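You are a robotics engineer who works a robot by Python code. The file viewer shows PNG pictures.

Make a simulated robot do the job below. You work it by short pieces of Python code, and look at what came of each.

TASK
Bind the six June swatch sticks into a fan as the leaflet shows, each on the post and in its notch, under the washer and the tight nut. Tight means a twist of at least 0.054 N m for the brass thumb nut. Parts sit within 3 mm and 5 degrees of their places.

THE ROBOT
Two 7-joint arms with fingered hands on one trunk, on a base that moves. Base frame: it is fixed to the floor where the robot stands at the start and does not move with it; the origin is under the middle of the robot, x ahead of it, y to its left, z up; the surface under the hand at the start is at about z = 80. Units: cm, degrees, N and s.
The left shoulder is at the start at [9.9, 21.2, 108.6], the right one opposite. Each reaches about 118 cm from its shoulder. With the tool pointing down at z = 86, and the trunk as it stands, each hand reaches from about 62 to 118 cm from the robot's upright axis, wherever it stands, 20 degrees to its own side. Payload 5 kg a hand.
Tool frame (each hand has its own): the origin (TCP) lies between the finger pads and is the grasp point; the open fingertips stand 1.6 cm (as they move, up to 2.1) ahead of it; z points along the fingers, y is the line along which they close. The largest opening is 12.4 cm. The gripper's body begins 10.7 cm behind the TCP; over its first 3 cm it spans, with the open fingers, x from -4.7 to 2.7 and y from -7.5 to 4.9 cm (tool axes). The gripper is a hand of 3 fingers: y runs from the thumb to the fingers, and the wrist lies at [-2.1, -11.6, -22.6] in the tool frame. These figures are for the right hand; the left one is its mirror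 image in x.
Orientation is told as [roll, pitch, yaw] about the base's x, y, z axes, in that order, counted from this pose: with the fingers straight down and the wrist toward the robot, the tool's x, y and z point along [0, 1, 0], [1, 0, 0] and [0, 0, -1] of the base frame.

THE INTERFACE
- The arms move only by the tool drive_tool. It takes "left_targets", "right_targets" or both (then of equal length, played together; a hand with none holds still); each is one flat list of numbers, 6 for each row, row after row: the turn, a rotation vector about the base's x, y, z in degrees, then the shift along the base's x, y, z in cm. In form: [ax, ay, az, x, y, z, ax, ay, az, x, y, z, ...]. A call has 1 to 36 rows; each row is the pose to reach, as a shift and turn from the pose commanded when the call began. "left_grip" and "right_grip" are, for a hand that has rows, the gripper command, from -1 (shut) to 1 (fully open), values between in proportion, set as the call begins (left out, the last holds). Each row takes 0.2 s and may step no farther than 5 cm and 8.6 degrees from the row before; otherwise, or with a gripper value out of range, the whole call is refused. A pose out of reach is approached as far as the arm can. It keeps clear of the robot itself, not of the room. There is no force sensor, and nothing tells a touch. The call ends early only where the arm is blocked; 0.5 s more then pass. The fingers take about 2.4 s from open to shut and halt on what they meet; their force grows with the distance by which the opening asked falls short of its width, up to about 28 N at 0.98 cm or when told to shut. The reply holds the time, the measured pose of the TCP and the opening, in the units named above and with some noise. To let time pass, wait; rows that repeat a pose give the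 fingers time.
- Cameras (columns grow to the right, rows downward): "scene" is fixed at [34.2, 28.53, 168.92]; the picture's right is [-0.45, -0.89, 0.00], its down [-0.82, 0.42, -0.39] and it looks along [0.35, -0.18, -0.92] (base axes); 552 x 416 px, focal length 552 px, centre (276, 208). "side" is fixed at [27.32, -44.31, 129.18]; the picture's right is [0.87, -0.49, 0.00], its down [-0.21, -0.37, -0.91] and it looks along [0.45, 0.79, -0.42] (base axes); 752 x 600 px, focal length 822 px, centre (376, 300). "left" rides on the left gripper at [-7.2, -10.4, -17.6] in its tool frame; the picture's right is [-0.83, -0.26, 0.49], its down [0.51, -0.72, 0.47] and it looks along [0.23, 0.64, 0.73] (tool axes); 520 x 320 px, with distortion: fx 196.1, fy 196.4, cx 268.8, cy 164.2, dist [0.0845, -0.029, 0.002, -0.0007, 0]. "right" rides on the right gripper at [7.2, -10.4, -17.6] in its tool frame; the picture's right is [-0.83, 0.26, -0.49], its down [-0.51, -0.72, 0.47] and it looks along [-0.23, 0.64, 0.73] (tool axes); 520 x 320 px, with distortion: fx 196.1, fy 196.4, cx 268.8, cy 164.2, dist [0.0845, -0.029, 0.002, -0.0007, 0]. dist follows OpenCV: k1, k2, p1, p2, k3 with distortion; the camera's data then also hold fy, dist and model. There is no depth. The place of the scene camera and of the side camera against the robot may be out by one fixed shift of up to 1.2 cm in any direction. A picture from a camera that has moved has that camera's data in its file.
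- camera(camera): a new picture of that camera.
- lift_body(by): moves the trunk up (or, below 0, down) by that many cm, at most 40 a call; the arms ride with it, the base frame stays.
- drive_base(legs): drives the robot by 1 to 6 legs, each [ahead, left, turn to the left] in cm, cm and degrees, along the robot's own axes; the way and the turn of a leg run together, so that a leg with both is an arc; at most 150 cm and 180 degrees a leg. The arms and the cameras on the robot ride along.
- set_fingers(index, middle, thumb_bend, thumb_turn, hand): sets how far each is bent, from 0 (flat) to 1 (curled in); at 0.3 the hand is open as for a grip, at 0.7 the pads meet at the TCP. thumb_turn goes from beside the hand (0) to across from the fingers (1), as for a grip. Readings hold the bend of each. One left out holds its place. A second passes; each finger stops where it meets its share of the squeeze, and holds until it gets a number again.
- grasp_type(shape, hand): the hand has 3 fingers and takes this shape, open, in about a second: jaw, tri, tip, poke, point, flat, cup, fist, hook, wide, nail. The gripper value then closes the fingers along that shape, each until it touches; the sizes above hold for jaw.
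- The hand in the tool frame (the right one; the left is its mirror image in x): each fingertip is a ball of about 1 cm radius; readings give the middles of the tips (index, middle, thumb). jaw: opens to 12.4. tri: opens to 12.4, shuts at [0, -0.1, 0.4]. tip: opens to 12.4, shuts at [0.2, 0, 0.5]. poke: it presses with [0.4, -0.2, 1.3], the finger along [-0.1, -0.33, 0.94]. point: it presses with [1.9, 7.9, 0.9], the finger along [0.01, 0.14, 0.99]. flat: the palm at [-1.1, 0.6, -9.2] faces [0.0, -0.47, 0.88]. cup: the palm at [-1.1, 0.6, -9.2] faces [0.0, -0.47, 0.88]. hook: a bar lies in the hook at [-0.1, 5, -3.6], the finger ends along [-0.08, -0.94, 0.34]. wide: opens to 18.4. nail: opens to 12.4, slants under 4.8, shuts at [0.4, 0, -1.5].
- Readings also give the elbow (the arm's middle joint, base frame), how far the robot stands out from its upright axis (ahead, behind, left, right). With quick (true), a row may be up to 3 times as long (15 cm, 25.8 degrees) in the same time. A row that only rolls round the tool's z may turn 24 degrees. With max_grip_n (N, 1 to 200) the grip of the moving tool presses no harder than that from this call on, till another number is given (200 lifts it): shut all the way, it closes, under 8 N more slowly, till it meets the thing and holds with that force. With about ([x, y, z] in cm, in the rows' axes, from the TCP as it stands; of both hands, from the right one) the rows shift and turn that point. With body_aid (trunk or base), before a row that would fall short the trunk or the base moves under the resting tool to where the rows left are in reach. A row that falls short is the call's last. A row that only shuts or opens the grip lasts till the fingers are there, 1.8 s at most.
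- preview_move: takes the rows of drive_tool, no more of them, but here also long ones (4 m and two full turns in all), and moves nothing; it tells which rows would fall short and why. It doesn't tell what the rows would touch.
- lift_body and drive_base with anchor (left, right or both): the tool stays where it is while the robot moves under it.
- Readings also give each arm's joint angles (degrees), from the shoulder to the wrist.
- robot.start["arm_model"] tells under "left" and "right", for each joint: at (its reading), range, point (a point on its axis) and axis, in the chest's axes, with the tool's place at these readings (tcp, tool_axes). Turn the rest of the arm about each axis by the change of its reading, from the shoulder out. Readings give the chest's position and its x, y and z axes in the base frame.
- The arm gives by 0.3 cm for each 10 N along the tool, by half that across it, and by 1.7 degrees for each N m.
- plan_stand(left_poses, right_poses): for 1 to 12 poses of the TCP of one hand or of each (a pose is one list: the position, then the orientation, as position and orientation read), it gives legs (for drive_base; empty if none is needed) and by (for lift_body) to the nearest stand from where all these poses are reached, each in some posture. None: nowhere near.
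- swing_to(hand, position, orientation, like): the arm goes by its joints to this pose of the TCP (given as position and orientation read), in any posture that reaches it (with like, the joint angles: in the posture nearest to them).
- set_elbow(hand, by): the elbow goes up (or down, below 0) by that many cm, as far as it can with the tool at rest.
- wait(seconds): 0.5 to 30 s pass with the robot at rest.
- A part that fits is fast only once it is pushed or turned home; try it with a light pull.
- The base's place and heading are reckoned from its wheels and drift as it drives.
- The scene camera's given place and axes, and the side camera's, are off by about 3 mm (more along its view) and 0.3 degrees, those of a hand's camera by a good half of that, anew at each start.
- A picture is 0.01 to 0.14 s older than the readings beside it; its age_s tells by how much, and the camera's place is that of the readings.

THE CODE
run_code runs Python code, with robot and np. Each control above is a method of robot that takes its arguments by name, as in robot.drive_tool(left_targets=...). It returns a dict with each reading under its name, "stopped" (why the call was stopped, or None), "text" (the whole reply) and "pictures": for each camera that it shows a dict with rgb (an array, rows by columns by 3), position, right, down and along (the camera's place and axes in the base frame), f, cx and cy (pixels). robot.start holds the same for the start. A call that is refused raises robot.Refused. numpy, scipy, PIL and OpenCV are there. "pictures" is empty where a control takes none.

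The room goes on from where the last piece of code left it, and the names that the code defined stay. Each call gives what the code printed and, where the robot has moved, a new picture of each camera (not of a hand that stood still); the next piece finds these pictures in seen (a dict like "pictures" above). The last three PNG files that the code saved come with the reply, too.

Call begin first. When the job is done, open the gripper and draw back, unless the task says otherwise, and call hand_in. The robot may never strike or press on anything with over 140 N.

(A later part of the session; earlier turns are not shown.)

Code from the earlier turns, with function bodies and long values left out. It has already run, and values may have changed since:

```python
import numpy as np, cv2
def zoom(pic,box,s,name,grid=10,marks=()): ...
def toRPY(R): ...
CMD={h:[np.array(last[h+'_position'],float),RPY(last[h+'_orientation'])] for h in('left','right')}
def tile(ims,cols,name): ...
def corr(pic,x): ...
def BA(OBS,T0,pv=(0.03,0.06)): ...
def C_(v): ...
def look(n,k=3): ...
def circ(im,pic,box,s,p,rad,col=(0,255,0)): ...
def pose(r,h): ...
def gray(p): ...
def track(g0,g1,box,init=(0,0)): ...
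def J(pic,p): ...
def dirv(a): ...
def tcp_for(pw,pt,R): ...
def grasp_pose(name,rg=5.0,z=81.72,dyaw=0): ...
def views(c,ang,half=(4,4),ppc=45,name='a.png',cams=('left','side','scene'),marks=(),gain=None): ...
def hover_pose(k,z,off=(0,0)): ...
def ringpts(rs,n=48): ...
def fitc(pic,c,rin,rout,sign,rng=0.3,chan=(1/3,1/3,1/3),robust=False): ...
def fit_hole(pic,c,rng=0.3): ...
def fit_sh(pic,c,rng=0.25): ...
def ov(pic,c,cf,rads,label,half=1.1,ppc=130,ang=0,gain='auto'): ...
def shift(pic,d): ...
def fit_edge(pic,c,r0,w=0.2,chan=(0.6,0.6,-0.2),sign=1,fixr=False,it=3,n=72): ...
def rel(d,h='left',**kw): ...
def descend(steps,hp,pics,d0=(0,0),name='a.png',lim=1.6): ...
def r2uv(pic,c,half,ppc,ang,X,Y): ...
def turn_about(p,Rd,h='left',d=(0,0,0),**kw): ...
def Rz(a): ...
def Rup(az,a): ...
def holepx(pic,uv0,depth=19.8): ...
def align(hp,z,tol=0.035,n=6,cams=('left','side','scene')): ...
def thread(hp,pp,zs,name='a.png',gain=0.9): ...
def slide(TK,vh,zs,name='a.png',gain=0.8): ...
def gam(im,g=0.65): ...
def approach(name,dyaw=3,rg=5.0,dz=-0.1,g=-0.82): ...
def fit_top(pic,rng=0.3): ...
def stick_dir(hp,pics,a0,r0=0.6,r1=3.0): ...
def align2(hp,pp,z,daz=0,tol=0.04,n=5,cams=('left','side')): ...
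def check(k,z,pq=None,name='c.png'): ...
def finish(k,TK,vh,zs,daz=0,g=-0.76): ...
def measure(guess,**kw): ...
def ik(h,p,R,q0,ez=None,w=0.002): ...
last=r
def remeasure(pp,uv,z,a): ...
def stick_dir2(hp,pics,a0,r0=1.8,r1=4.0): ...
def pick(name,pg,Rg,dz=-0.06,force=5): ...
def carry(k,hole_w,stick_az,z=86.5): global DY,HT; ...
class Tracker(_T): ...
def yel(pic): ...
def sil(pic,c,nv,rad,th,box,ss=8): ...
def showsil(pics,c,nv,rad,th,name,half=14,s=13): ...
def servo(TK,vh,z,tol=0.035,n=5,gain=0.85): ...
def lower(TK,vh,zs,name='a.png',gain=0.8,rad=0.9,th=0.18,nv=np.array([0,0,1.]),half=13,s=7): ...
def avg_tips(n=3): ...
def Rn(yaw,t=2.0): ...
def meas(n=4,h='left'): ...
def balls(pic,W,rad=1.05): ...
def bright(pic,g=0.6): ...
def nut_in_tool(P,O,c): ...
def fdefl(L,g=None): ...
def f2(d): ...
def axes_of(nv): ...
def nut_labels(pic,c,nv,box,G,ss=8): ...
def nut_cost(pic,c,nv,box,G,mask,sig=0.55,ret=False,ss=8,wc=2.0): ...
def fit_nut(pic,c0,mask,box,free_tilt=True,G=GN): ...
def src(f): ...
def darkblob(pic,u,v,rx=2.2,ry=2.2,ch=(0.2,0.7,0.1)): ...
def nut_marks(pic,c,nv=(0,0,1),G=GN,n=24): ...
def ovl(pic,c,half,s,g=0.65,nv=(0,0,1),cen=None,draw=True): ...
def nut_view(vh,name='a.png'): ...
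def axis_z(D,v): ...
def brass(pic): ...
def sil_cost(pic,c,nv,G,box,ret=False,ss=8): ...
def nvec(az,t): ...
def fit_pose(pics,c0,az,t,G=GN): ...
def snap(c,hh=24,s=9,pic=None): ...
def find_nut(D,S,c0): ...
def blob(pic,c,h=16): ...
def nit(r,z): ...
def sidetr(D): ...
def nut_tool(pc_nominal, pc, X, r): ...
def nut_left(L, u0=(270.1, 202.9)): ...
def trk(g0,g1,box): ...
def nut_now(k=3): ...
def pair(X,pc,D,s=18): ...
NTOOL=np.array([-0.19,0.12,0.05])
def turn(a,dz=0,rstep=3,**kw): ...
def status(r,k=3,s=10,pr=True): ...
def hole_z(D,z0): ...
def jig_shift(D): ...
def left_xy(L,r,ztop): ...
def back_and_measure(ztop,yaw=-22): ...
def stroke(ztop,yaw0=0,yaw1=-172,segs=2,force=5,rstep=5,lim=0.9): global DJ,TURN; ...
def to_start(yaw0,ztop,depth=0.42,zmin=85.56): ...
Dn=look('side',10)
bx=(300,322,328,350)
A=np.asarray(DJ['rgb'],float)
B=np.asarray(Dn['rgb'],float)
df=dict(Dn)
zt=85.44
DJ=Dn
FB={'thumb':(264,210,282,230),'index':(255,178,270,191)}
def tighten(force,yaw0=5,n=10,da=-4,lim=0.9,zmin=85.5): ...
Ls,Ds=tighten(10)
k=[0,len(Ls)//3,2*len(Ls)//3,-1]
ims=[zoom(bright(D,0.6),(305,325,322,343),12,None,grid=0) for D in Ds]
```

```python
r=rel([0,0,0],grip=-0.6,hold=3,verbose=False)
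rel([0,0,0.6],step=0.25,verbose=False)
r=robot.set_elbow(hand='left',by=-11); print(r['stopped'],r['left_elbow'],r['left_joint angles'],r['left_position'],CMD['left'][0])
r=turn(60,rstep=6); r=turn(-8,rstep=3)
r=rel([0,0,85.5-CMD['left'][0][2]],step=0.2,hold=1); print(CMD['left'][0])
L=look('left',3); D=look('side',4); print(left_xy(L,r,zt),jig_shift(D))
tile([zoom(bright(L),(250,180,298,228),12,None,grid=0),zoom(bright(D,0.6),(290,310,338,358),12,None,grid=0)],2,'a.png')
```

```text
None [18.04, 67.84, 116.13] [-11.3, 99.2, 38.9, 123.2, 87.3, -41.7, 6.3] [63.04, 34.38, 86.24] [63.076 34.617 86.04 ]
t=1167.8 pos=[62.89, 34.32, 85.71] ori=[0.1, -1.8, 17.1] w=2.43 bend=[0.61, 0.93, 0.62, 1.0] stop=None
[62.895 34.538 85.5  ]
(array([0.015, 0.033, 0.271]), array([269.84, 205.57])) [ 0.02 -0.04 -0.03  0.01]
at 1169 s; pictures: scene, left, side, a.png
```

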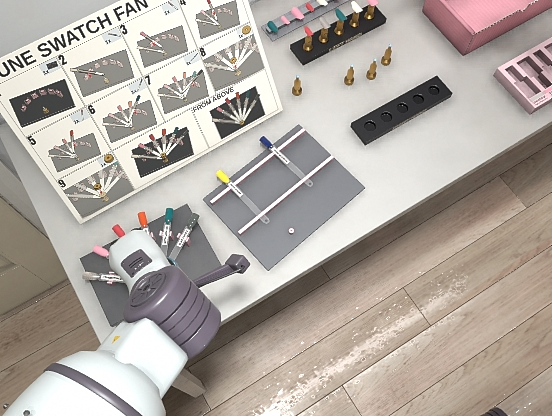

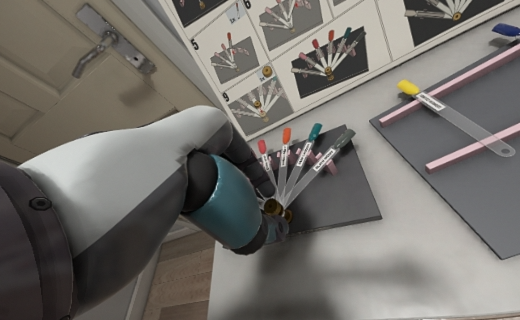

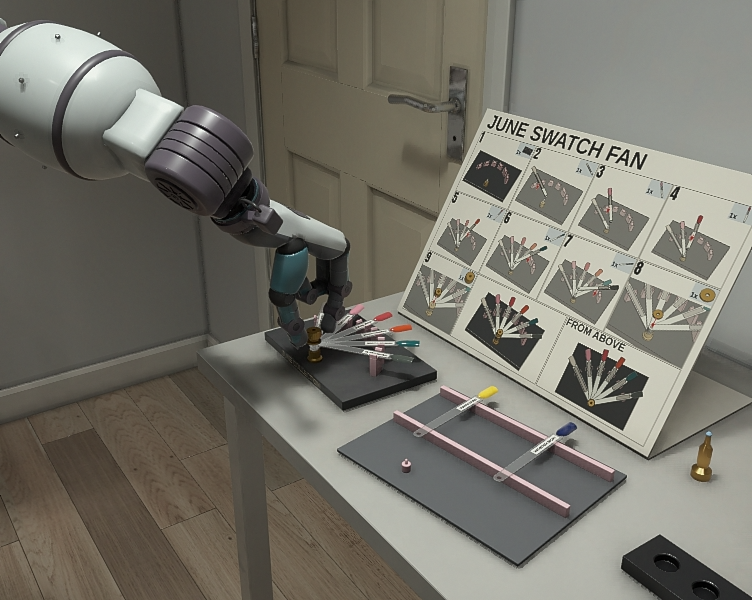

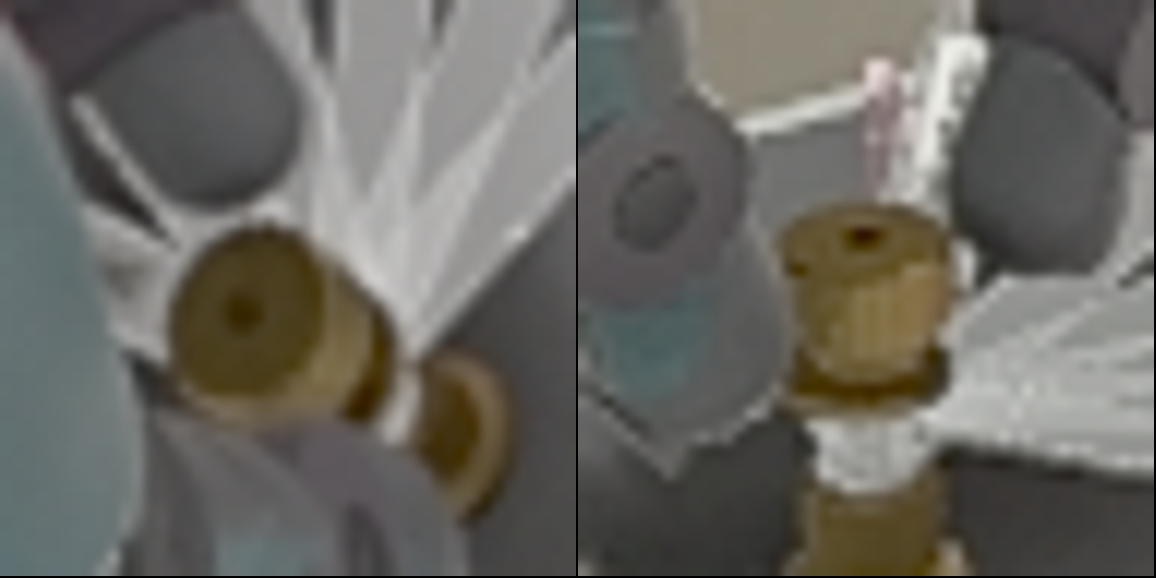

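```python
def centre(zgoal=85.45,n=5):
    r=last
    for i in range(n):
        L=look('left',2); t,a=left_xy(L,r,zt); P=np.array(r['left_position'])
        print('  nut in tool',t.round(2),a,'z',P[2],'cmd',CMD['left'][0].round(2))
        e=t[:2]-np.array([-0.19,0.08]); dz=zgoal-P[2]
        if (np.linalg.norm(e)<0.08 and abs(dz)<0.07) or i==n-1: break
        d=CMD['left'][1]@np.r_[np.clip(0.6*e,-0.15,0.15),0]; d[2]=np.clip(0.7*dz,-0.2,0.2); r=rel(d,step=0.1,hold=1,verbose=False)
    return r,L
r,L=centre(); D=look('side',4)
tile([zoom(bright(L),(250,180,298,228),12,None,grid=0),zoom(bright(D,0.6),(290,310,338,358),12,None,grid=0)],2,'a.png')
```

```text
nut in tool [0.04 0.02 0.27] [269.71 205.84] z 85.71 cmd [62.9  34.54 85.5 ]
  nut in tool [-0.36  0.17  0.07] [270.07 203.61] z 85.5 cmd [62.82 34.66 85.32]
  nut in tool [-0.04  0.01  0.  ] [269.19 204.81] z 85.44 cmd [62.9  34.58 85.28]
  nut in tool [-0.16  0.18  0.15] [269.97 203.82] z 85.58 cmd [62.84 34.65 85.29]
  nut in tool [-0.14  0.03  0.01] [270.02 203.76] z 85.45 cmd [62.89 34.69 85.2 ]
at 1177 s; pictures: scene, left, side, a.png
```

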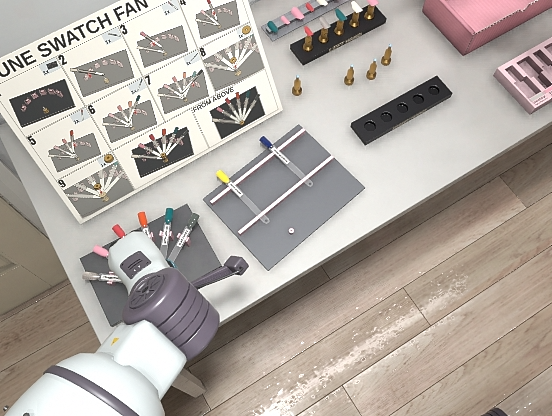

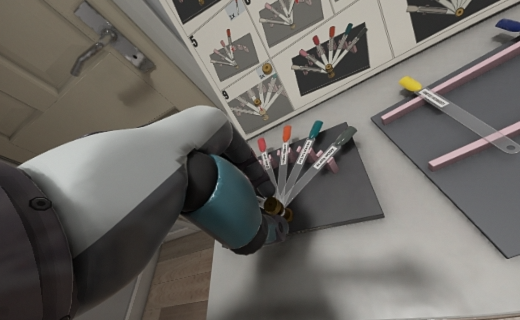

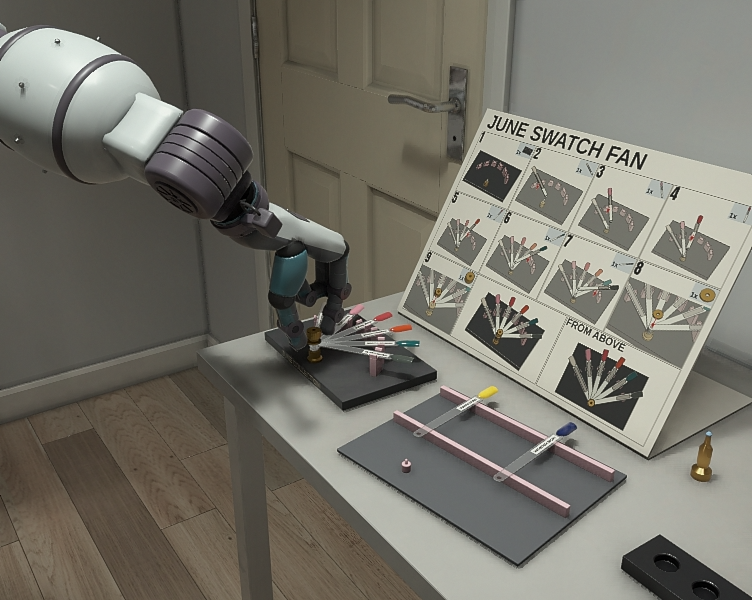

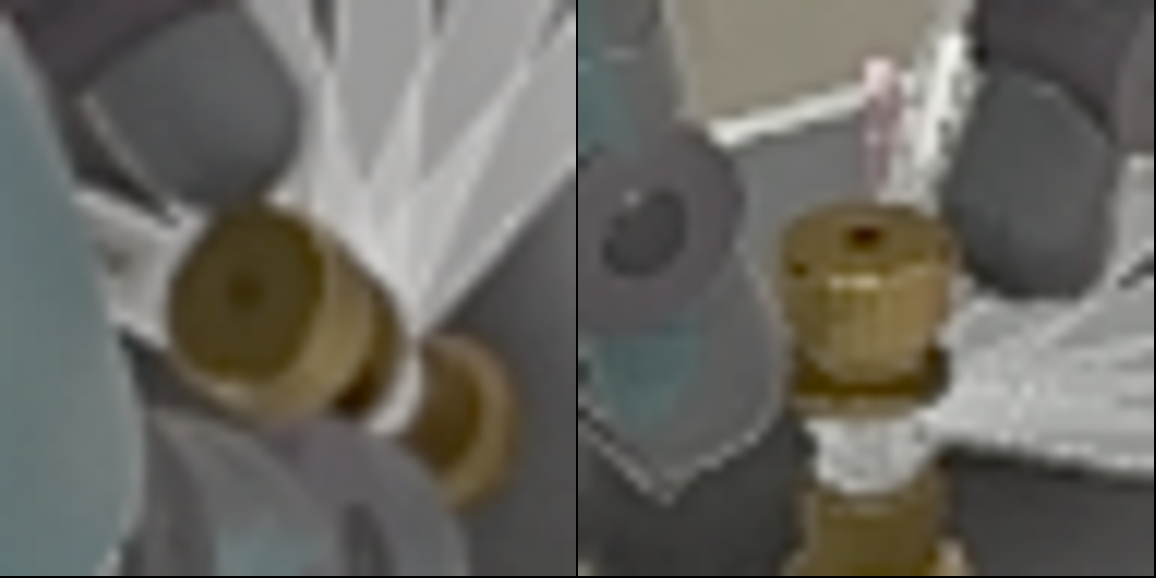

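```python
def stripes(D):
    g=np.asarray(D['rgb'],float)[333:338,309:320,:2].mean((0,2)); return np.round(g[1:-1]-(g[:-2]+g[2:])/2).astype(int)
def grip_turn(force,n=11,da=-3,lim=0.9,regrip=True):
    r=rel([0,0,0],grip=-1,hold=7,max_grip_n=force,verbose=False); r=robot.wait(seconds=1.0)
    print('grip',r['left_fingertips'][0],r['left_fingertips'][2],r['left_position'])
    L0=look('left',3); D0=look('side',3); Ls=[L0]; Ds=[D0]; print(stripes(D0),jig_shift(D0))
    for i in range(n):
        r=turn(da,rstep=1.5); L=look('left',2); D=look('side',3); Ls.append(L); Ds.append(D); js=jig_shift(D); ft=r['left_fingertips']
        print(r['left_orientation'][2],r['left_position'][2],ft[0],ft[2],'th',trk(gray(L0),gray(L),FB['thumb']).round(1),'ix',trk(gray(L0),gray(L),FB['index']).round(1),'jig',js,stripes(D))
        if not np.nanmax(np.abs(js))<lim: break
    k=[0,len(Ls)//3,2*len(Ls)//3,-1]
    tile([zoom(bright(Ls[i]),(252,184,292,224),9,None,grid=0) for i in k]+[zoom(bright(Ds[i],0.6),(294,314,334,354),9,None,grid=0) for i in k],4,'a.png')
    return Ls,Ds
np.set_printoptions(linewidth=220)
Ls,Ds=grip_turn(10)
```

```text
grip [-0.25, 1.54, 0.5] [0.04, -1.73, 0.33] [62.9, 34.58, 85.44]
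[ -3  12 -17  15  -3   0   0   2   0] [ 0.02 -0.02 -0.04  0.01]
14.3 85.43 [-0.25, 1.54, 0.5] [-0.1, -1.71, 0.33] th [0.1 0.1] ix [ 0.  -0.1] jig [ 0.01 -0.01 -0.02  0.03] [ -2  10 -18  13   2  -3   0   1   1]
11.1 85.42 [-0.23, 1.53, 0.43] [-0.1, -1.71, 0.33] th [0.1 0.2] ix [-0.  -0.2] jig [ 0.02 -0.02 -0.02  0.03] [ -2   9 -17  15   0  -1   0  -1   3]
8.1 85.4 [-0.23, 1.53, 0.43] [-0.1, -1.71, 0.33] th [0.  0.2] ix [ 0.2 -0.3] jig [ 0.   -0.04 -0.03  0.03] [-4  6 -7  9  5 -6  6 -4  1]
5.2 85.39 [-0.23, 1.53, 0.43] [-0.1, -1.71, 0.33] th [0.1 0.2] ix [ 0.3 -0.3] jig [ 0.01 -0.04 -0.03  0.03] [-2 -2  0  2  1  2 -2  1  0]
2.2 85.38 [-0.34, 1.58, 0.54] [-0.03, -1.71, 0.29] th [0.  0.2] ix [-0.1 -0.4] jig [ 0.03 -0.03 -0.02 -0.  ] [  3 -10  11  -4   5  -3   1   3  -1]
-0.8 85.39 [-0.24, 1.5, 0.56] [-0.03, -1.71, 0.29] th [-0.4  0.3] ix [-0.2 -0.3] jig [ 0.02 -0.03 -0.04  0.01] [ 3 -7 15 -4  5  7 -7 -2  9]
-3.9 85.47 [-0.24, 1.5, 0.56] [-0.03, -1.71, 0.29] th [-0.3  0.2] ix [-0.2 -0.2] jig [ 0.01 -0.03 -0.04  0.  ] [ 3  0  9 -2  6  4 -5 -3 10]
-6.8 85.46 [-0.2, 1.44, 0.59] [-0.03, -1.71, 0.29] th [-0.4 -0. ] ix [-0.2 -0.5] jig [ 0.01 -0.02 -0.04  0.  ] [ 8  0  8 -1  6  4 -6 -4 12]
-9.7 85.28 [-0.2, 1.44, 0.59] [0.38, -1.63, 0.34] th [-2.9  1.4] ix [ 0.1 -0.4] jig [-0.   -0.02 -0.03  0.03] [12 -2  4  3  3  6 -6 -4 10]
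-12.8 85.27 [-0.35, 1.32, 0.48] [0.09, -1.55, 0.19] th [-1.6 -0.5] ix [0.2 0.4] jig [0.22 0.21 0.   0.12] [ 4  3  0  4  1  2 -2 -1 10]
-15.7 85.38 [-0.35, 1.32, 0.48] [0.09, -1.55, 0.19] th [-1.5 -0.9] ix [0.8 0.4] jig [0.25 0.21 0.02 0.12] [ 4  3  0  4  2  1 -2 -2 10]
at 1209 s; pictures: scene, left, side, a.png
```

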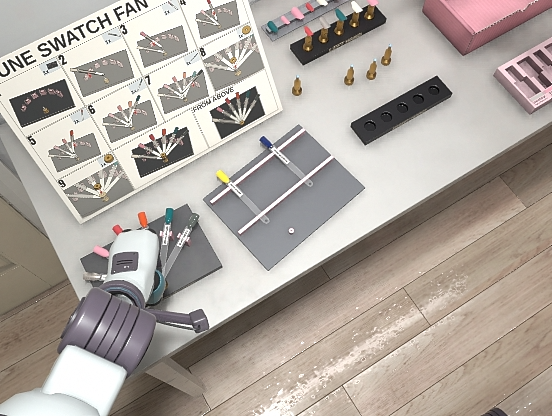

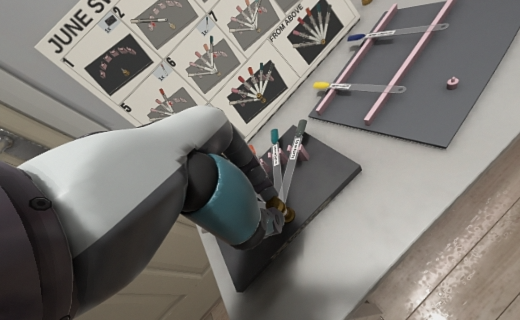

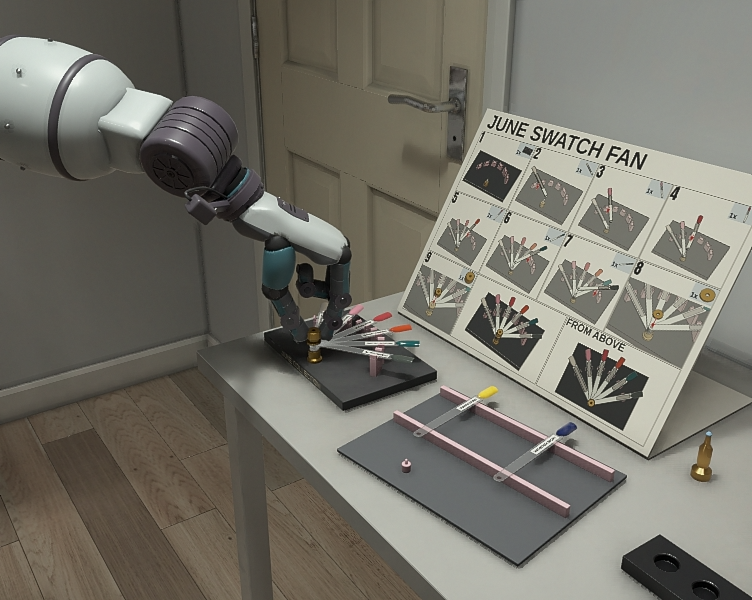

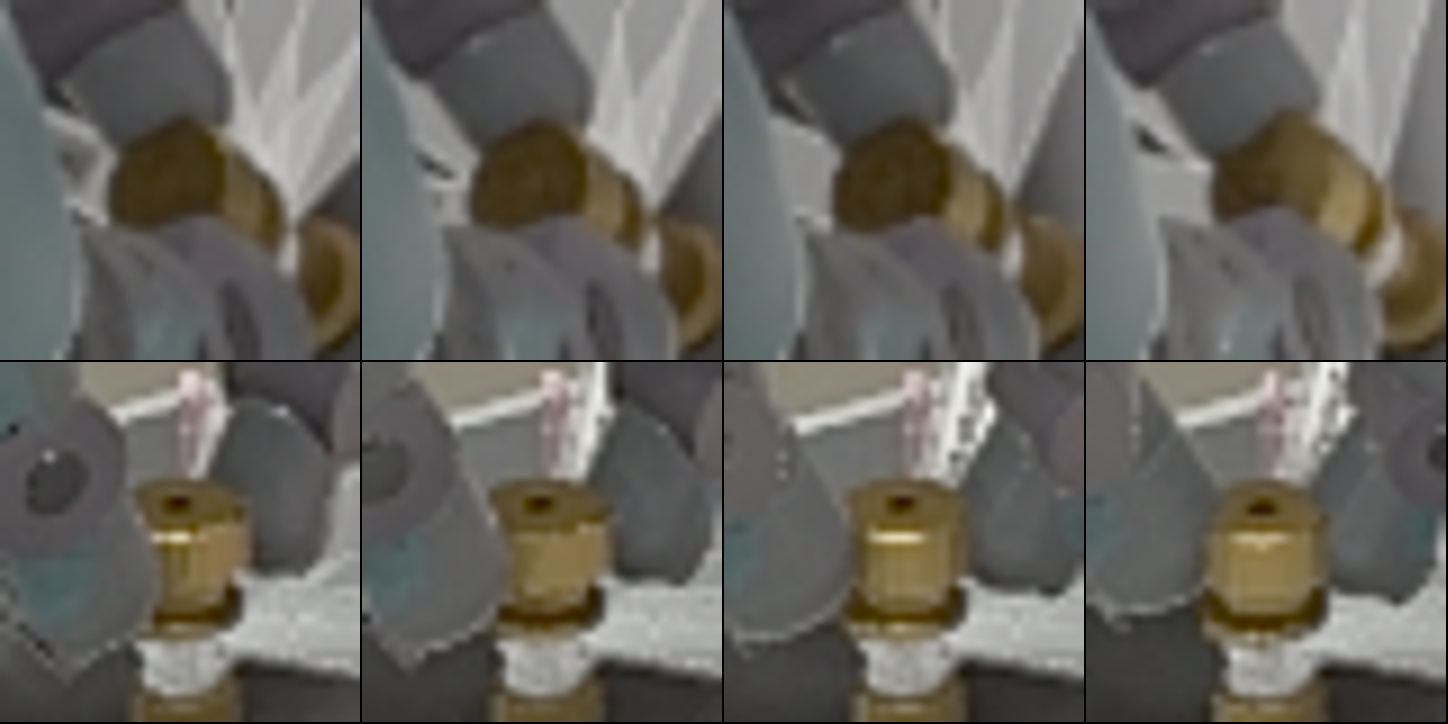

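```python
import inspect
L=look('left',3); D=look('side',3); S=look('scene',3)
print(jig_shift(D), stripes(D))
tile([zoom(bright(L),(222,154,322,254),5,None,grid=0),zoom(bright(D,0.6),(264,284,364,384),5,None,grid=0)],2,'a.png')
from PIL import Image
Image.fromarray(np.asarray(D['rgb']).astype(np.uint8)).save('b.png')
Image.fromarray(np.asarray(S['rgb']).astype(np.uint8)).resize((1104,832),Image.LANCZOS).save('c.png')
print(robot.start.get('text','')[:3000] if isinstance(robot.start,dict) else '')
```

```text
[0.25 0.25 0.03 0.1 ] [ 3  3  0  5  1  1 -2 -2 10]
t: 0.0
left_position: [54.76, 42.36, 104.48]
left_orientation: [0.0, -0.1, 0.0]
left_width: 12.36
left_shape: jaw
left_bend: [0.3, 0.3, 0.3, 0.97]
left_fingertips: [[-0.89, 7.1, 0.44], [1.59, 7.09, 0.54], [-0.04, -7.16, 0.13]]
left_joint angles: [40.9, 83.7, 27.6, 131.3, 82.8, -89.9, 38.1]
left_elbow: [13.71, 68.85, 105.1]
right_position: [65.44, -9.65, 112.81]
right_orientation: [0.1, 0.0, -0.1]
right_width: 12.4
right_shape: jaw
right_bend: [0.3, 0.3, 0.3, 0.97]
right_fingertips: [[0.86, 7.13, 0.38], [-1.58, 7.25, 0.5], [-0.11, -7.18, 0.16]]
right_joint angles: [125.4, 37.7, -51.5, 120.1, -110.5, 114.6, -112.2]
right_elbow: [49.25, -48.11, 110.21]
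trunk travel left (down, up): [-27.5, 28.8]
robot x, y, heading: [0.16, -0.06, -0.1]
stands out: [75.0, 29.7, 77.5, 57.5]
chest position: [8.32, -0.02, 109.8]
chest axes: [[0.8074, 0.0, -0.59], [0.0, 1.0, 0.0], [0.59, 0.0, 0.8074]]
at 1213 s; pictures: a.png, b.png, c.png
```

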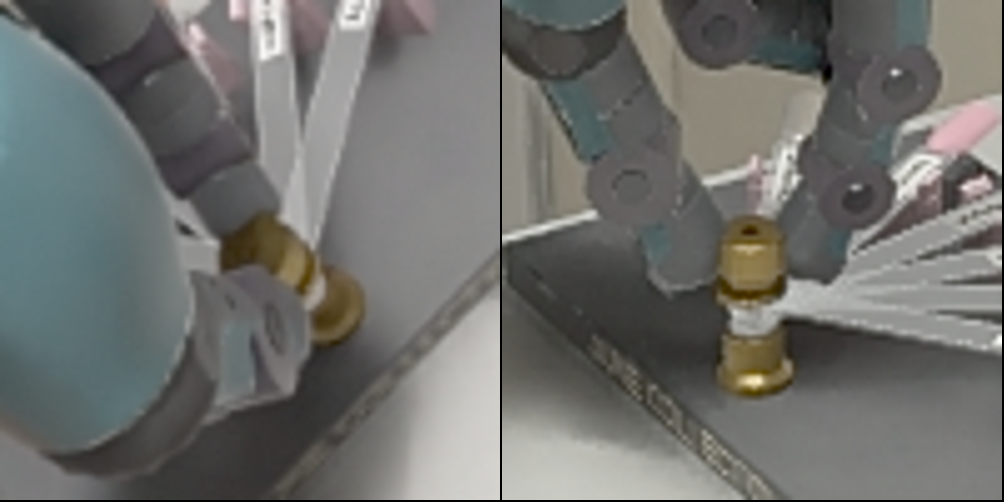

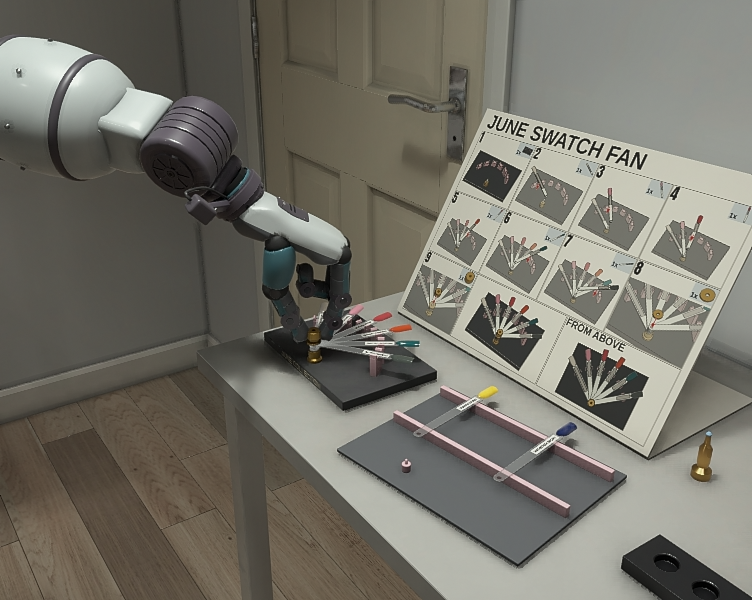

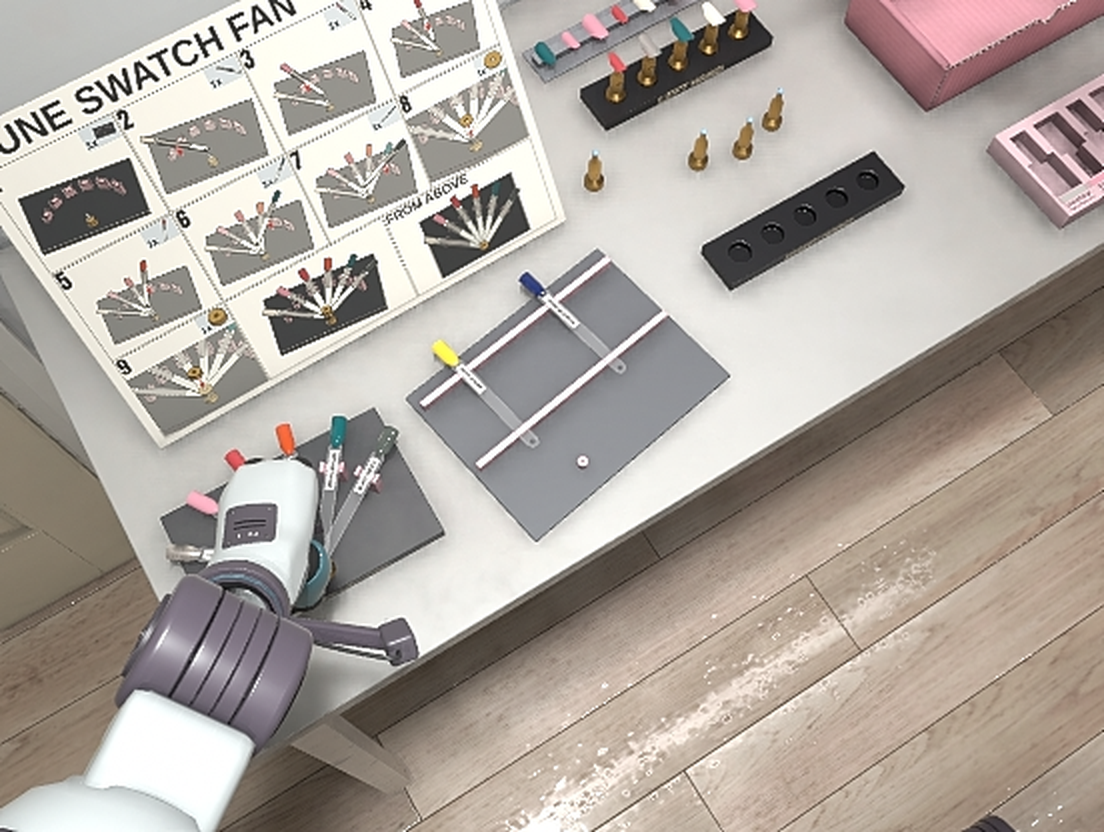

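```python
r=rel([0,0,0],grip=-0.6,hold=4,verbose=False)
r=rel([0,0,0.3],step=0.1,hold=1,verbose=False)
print(r['left_position'],r['left_orientation'],r['left_fingertips'],r['left_width'])
L,D,im=status(r)
tile(im,2,'a.png')
print(stripes(D), NTOOL)
```

```text
[62.94, 34.52, 85.74] [0.1, -1.8, -15.7] [[-0.2, 2.17, 0.5], [1.34, -0.36, -5.73], [0.06, -2.26, 0.42]] 2.44
yaw -15.7 z 85.74 post in tool [-0.1   0.11 -0.14] tips [-0.2, 2.17, 0.5] [0.06, -2.26, 0.42] jig [0.24 0.23 0.01 0.14]
[ 4  2 -1  6 -1  3 -2 -2 10] [-0.19  0.12  0.05]
at 1219 s; pictures: scene, left, side, a.png
```

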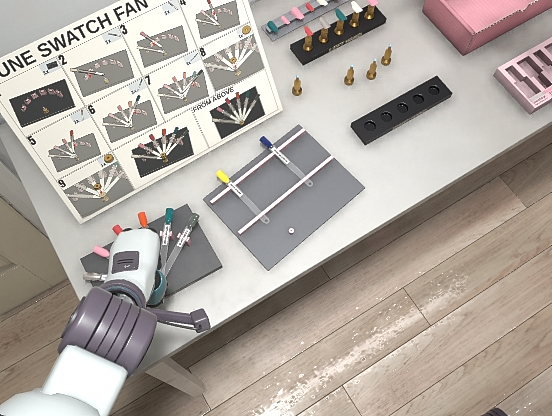

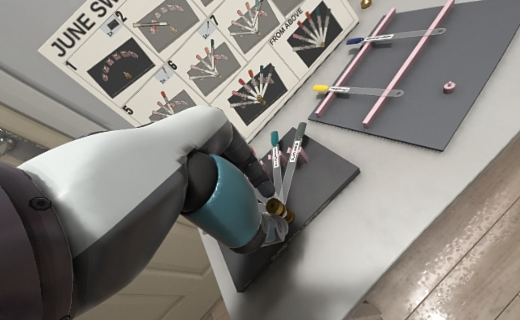

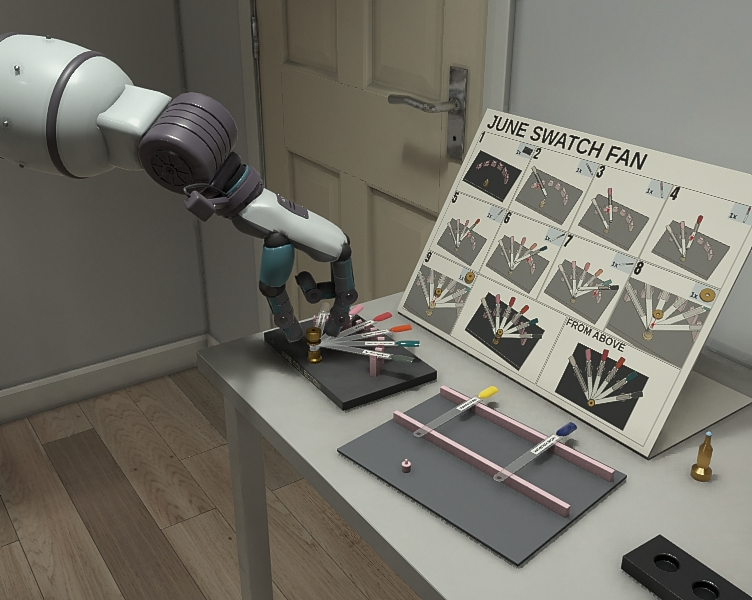

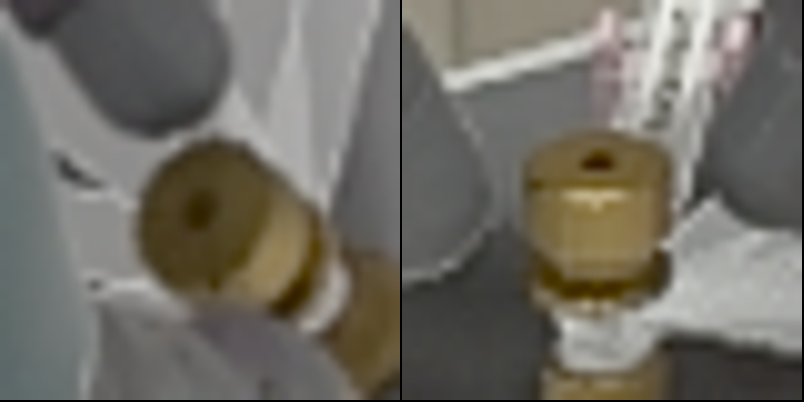

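```python
r=rel([0,0,0.25],step=0.1,hold=1,verbose=False)
r=turn(-95-toRPY(CMD['left'][1])[2],rstep=6)
print(r['left_position'],r['left_orientation'],r['left_elbow'],CMD['left'][0])
r,L=centre(85.40,n=7)
L,D,im=status(r)
tile(im,2,'a.png')
print(stripes(D))
```

```text
[63.16, 34.48, 85.95] [-0.1, -1.7, -95.1] [27.37, 64.72, 119.08] [63.261 34.646 85.749]
  nut in tool [-0.23  0.13  0.51] [273.04 203.78] z 85.95 cmd [63.26 34.65 85.75]
  nut in tool [-0.34  0.05  0.36] [271.92 203.08] z 85.8 cmd [63.24 34.62 85.55]
  nut in tool [0.04 0.   0.21] [270.25 203.63] z 85.65 cmd [63.15 34.65 85.35]
  nut in tool [-0.33 -0.08 -0.12] [270.37 201.9 ] z 85.32 cmd [63.29 34.68 85.17]
  nut in tool [-0.33  0.2   0.06] [270.05 201.96] z 85.49 cmd [63.22 34.78 85.23]
  nut in tool [-0.09  0.15 -0.19] [268.24 202.28] z 85.25 cmd [63.12 34.72 85.17]
  nut in tool [-0.26  0.13  0.13] [270.14 201.85] z 85.57 cmd [63.18 34.67 85.27]
yaw -95.0 z 85.57 post in tool [-0.12  0.22 -0.3 ] tips [-0.2, 2.17, 0.5] [0.06, -2.26, 0.42] jig [0.23 0.24 0.01 0.14]
[-13  -4  16 -11   9 -16  12   9 -12]
at 1234 s; pictures: scene, left, side, a.png
```

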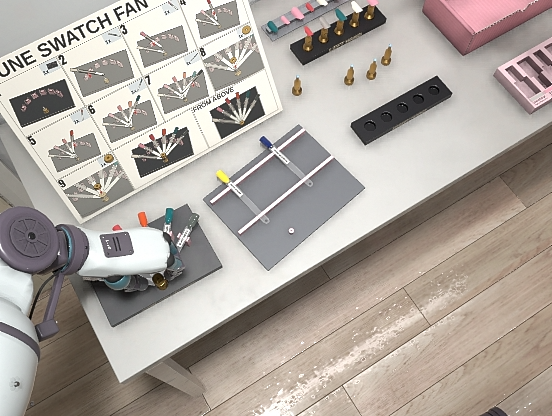

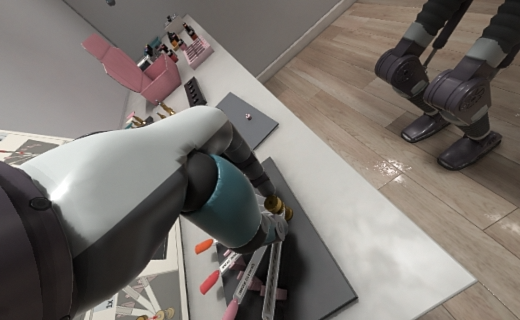

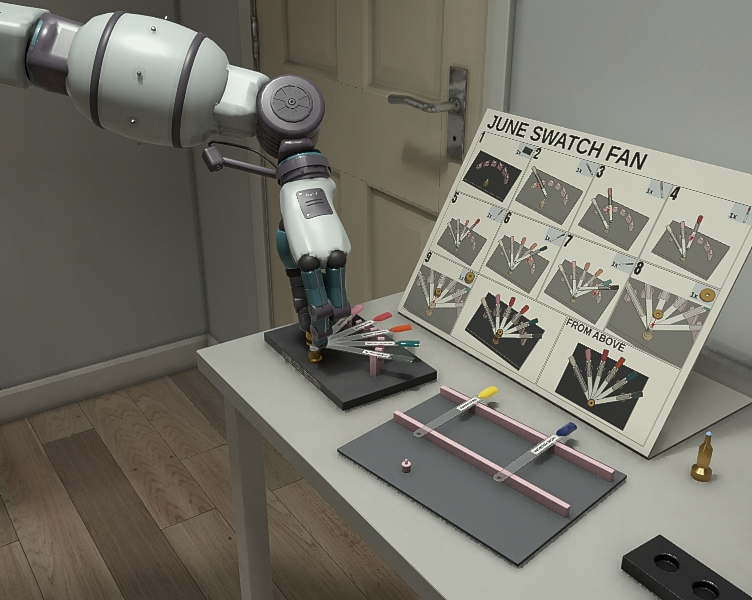

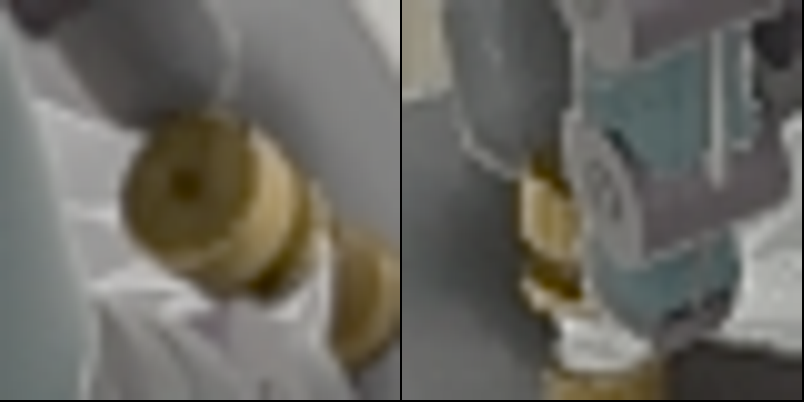

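```python
r=rel([0,0,-0.1],step=0.1,hold=2,verbose=False)
zs=[robot.wait(seconds=0.5)['left_position'] for i in range(4)]
print(np.mean(zs,0).round(2),CMD['left'][0].round(2))
Ls,Ds=grip_turn(14,n=8,da=-3)
```

```text
[63.14 34.57 85.38] [63.18 34.67 85.17]
grip [-0.3, 1.84, 0.5] [-0.01, -1.45, 0.32] [63.12, 34.41, 85.39]
[ 20 -13   6 -14  12  10 -11  -3   2] [0.24 0.26 0.   0.14]
-98.1 85.4 [-0.24, 1.71, 0.52] [-0.12, -1.48, 0.31] th [0.3 0.2] ix [ 0.2 -0.2] jig [ 0.24  0.27 -0.01  0.14] [ -8   2 -11  22  -5 -11   3   0  -2]
-100.5 85.42 [-0.26, 1.86, 0.52] [-0.07, -1.5, 0.45] th [ 0.6 -0.4] ix [ 0.3 -0.2] jig [ 0.24  0.27 -0.02  0.15] [ -9   5  15 -17  -1   2  -1  -1   2]
-103.9 85.53 [-0.18, 1.75, 0.49] [-0.07, -1.5, 0.45] th [ 0.1 -0.5] ix [0.2 0.3] jig [ 0.22  0.27 -0.    0.15] [ 28 -14  -7   3  -1  -1   1   0  -2]
-106.7 85.53 [-0.18, 1.75, 0.49] [0.02, -1.5, 0.45] th [-0.1 -0.5] ix [0.2 0.4] jig [0.21 0.27 0.01 0.14] [-13  -5   2   0  -1   1  -1   0   1]
-109.9 85.5 [-0.13, 1.64, 0.46] [0.11, -1.57, 0.3] th [-0.8  0.8] ix [0.1 0.6] jig [ 0.2   0.24 -0.01  0.13] [ 4 -1 -2  1  0 -5  7 -1 -2]
-113.0 85.5 [-0.13, 1.64, 0.46] [-0.02, -1.43, 0.34] th [-0.4  0.4] ix [0.1 0.8] jig [ 0.18  0.22 -0.01  0.11] [-2  2  1 -6  7  0 -3  0 -1]
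-115.6 85.52 [-0.13, 1.64, 0.46] [-0.02, -1.43, 0.34] th [0. 0.] ix [0.2 0.8] jig [ 0.17  0.25 -0.01  0.1 ] [ 2 -1 -4  8 -3 -1  0  0  1]
-118.6 85.55 [-0.26, 1.56, 0.5] [-0.01, -1.52, 0.44] th [-0.3  0.1] ix [0.4 0.8] jig [ 0.16  0.22 -0.02  0.11] [ 8 -1 -2  0  0  0  0  0 -1]
at 1260 s; pictures: scene, left, side, a.png
```

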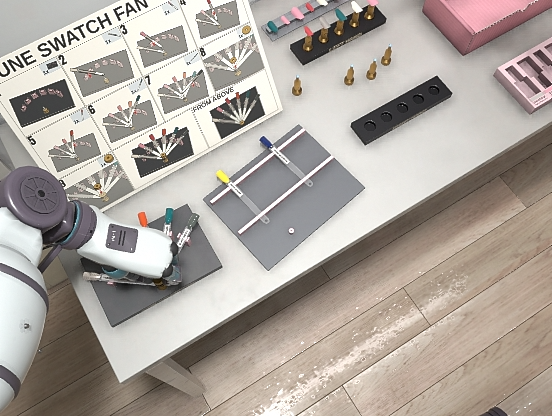

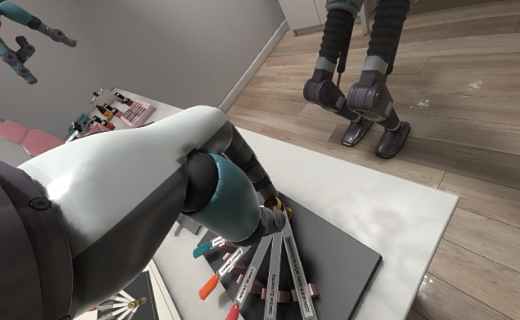

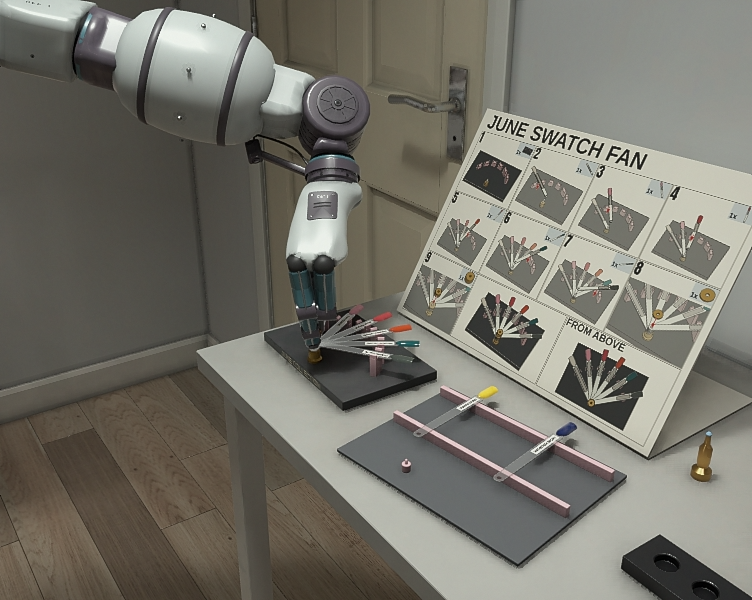

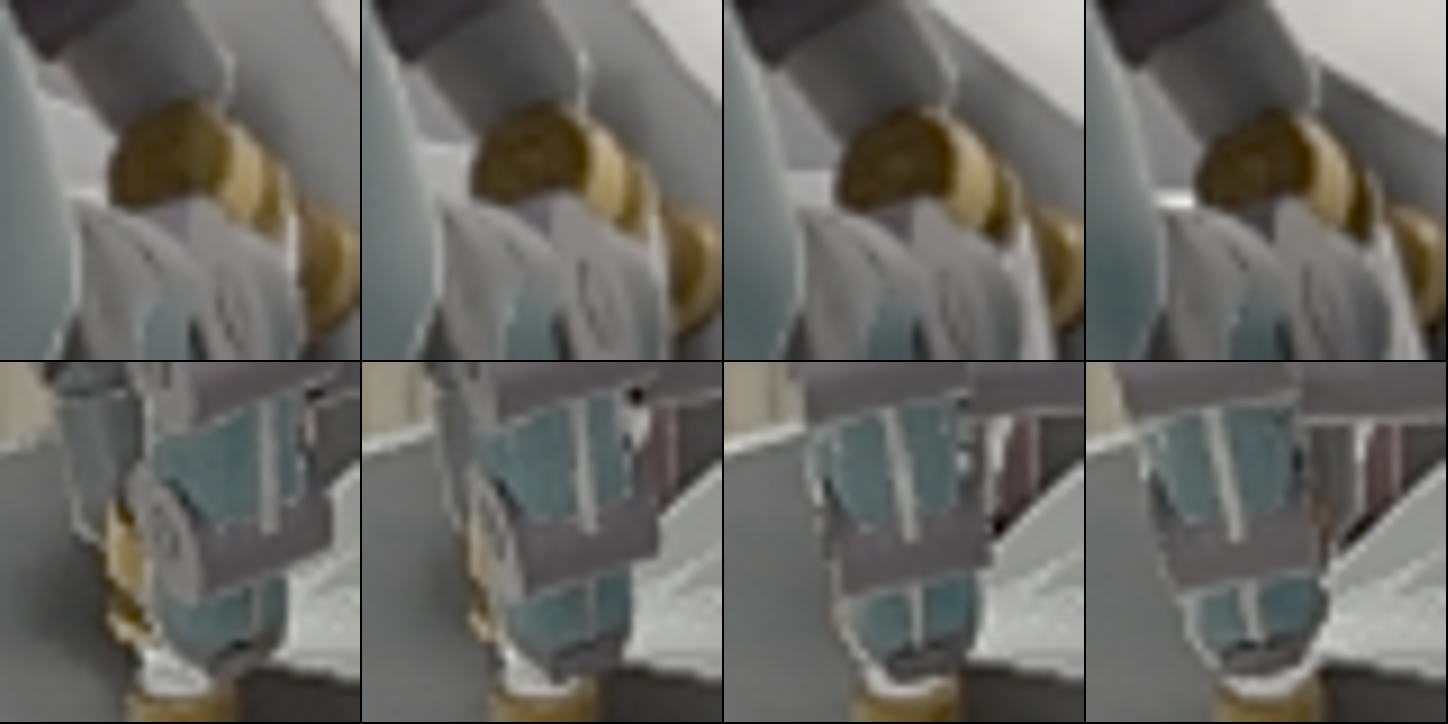

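```python
def cont(n,da=-5,dz=0,lim=0.9,L0=None):
    Ls=[];Ds=[]
    for i in range(n):
        r=turn(da,dz=dz,rstep=2.0); L=look('left',2); D=look('side',3); Ls.append(L); Ds.append(D); js=jig_shift(D); ft=r['left_fingertips']
        if L0 is None: L0=L
        print(r['left_orientation'][2],r['left_position'],ft[0],ft[2],'th',trk(gray(L0),gray(L),FB['thumb']).round(1),'ix',trk(gray(L0),gray(L),FB['index']).round(1),'jig',js)
        if not np.nanmax(np.abs(js))<lim: break
    k=[0,len(Ls)//3,2*len(Ls)//3,-1]
    tile([zoom(bright(Ls[i]),(252,184,292,224),9,None,grid=0) for i in k]+[zoom(bright(Ds[i],0.6),(294,314,334,354),9,None,grid=0) for i in k],4,'a.png')
    return Ls,Ds
Ls2,Ds2=cont(10,-5,dz=-0.012,L0=Ls[0])
```

```text
-123.7 [63.22, 34.31, 85.55] [-0.26, 1.56, 0.5] [-0.07, -1.52, 0.42] th [ 0.2 -0.5] ix [0.4 0.8] jig [ 0.14  0.24 -0.03  0.13]
-128.6 [63.21, 34.36, 85.53] [-0.14, 1.6, 0.52] [-0.09, -1.51, 0.29] th [-0.1 -0.1] ix [0.2 0.7] jig [ 0.16  0.24 -0.03  0.13]
-133.5 [63.18, 34.33, 85.52] [-0.14, 1.6, 0.52] [-0.09, -1.51, 0.29] th [ 0.2 -0.2] ix [0.2 0.8] jig [ 0.11  0.24 -0.06  0.12]
-138.5 [63.17, 34.3, 85.55] [-0.14, 1.6, 0.52] [-0.23, -1.47, 0.27] th [ 0.4 -0.7] ix [0.5 0.7] jig [ 0.18  0.23 -0.04  0.13]
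-143.4 [62.85, 34.57, 85.44] [-0.25, 1.47, 0.36] [0.09, -1.52, 0.34] th [-1.3  0. ] ix [0.9 0.8] jig [0.78 0.37 0.44 0.17]
-148.6 [63.0, 34.49, 85.37] [-0.25, 1.47, 0.36] [-0.08, -1.53, 0.34] th [-0.5 -0.7] ix [0.9 0.7] jig [1.66 0.49 1.11 0.18]
at 1274 s; pictures: scene, left, side, a.png
```

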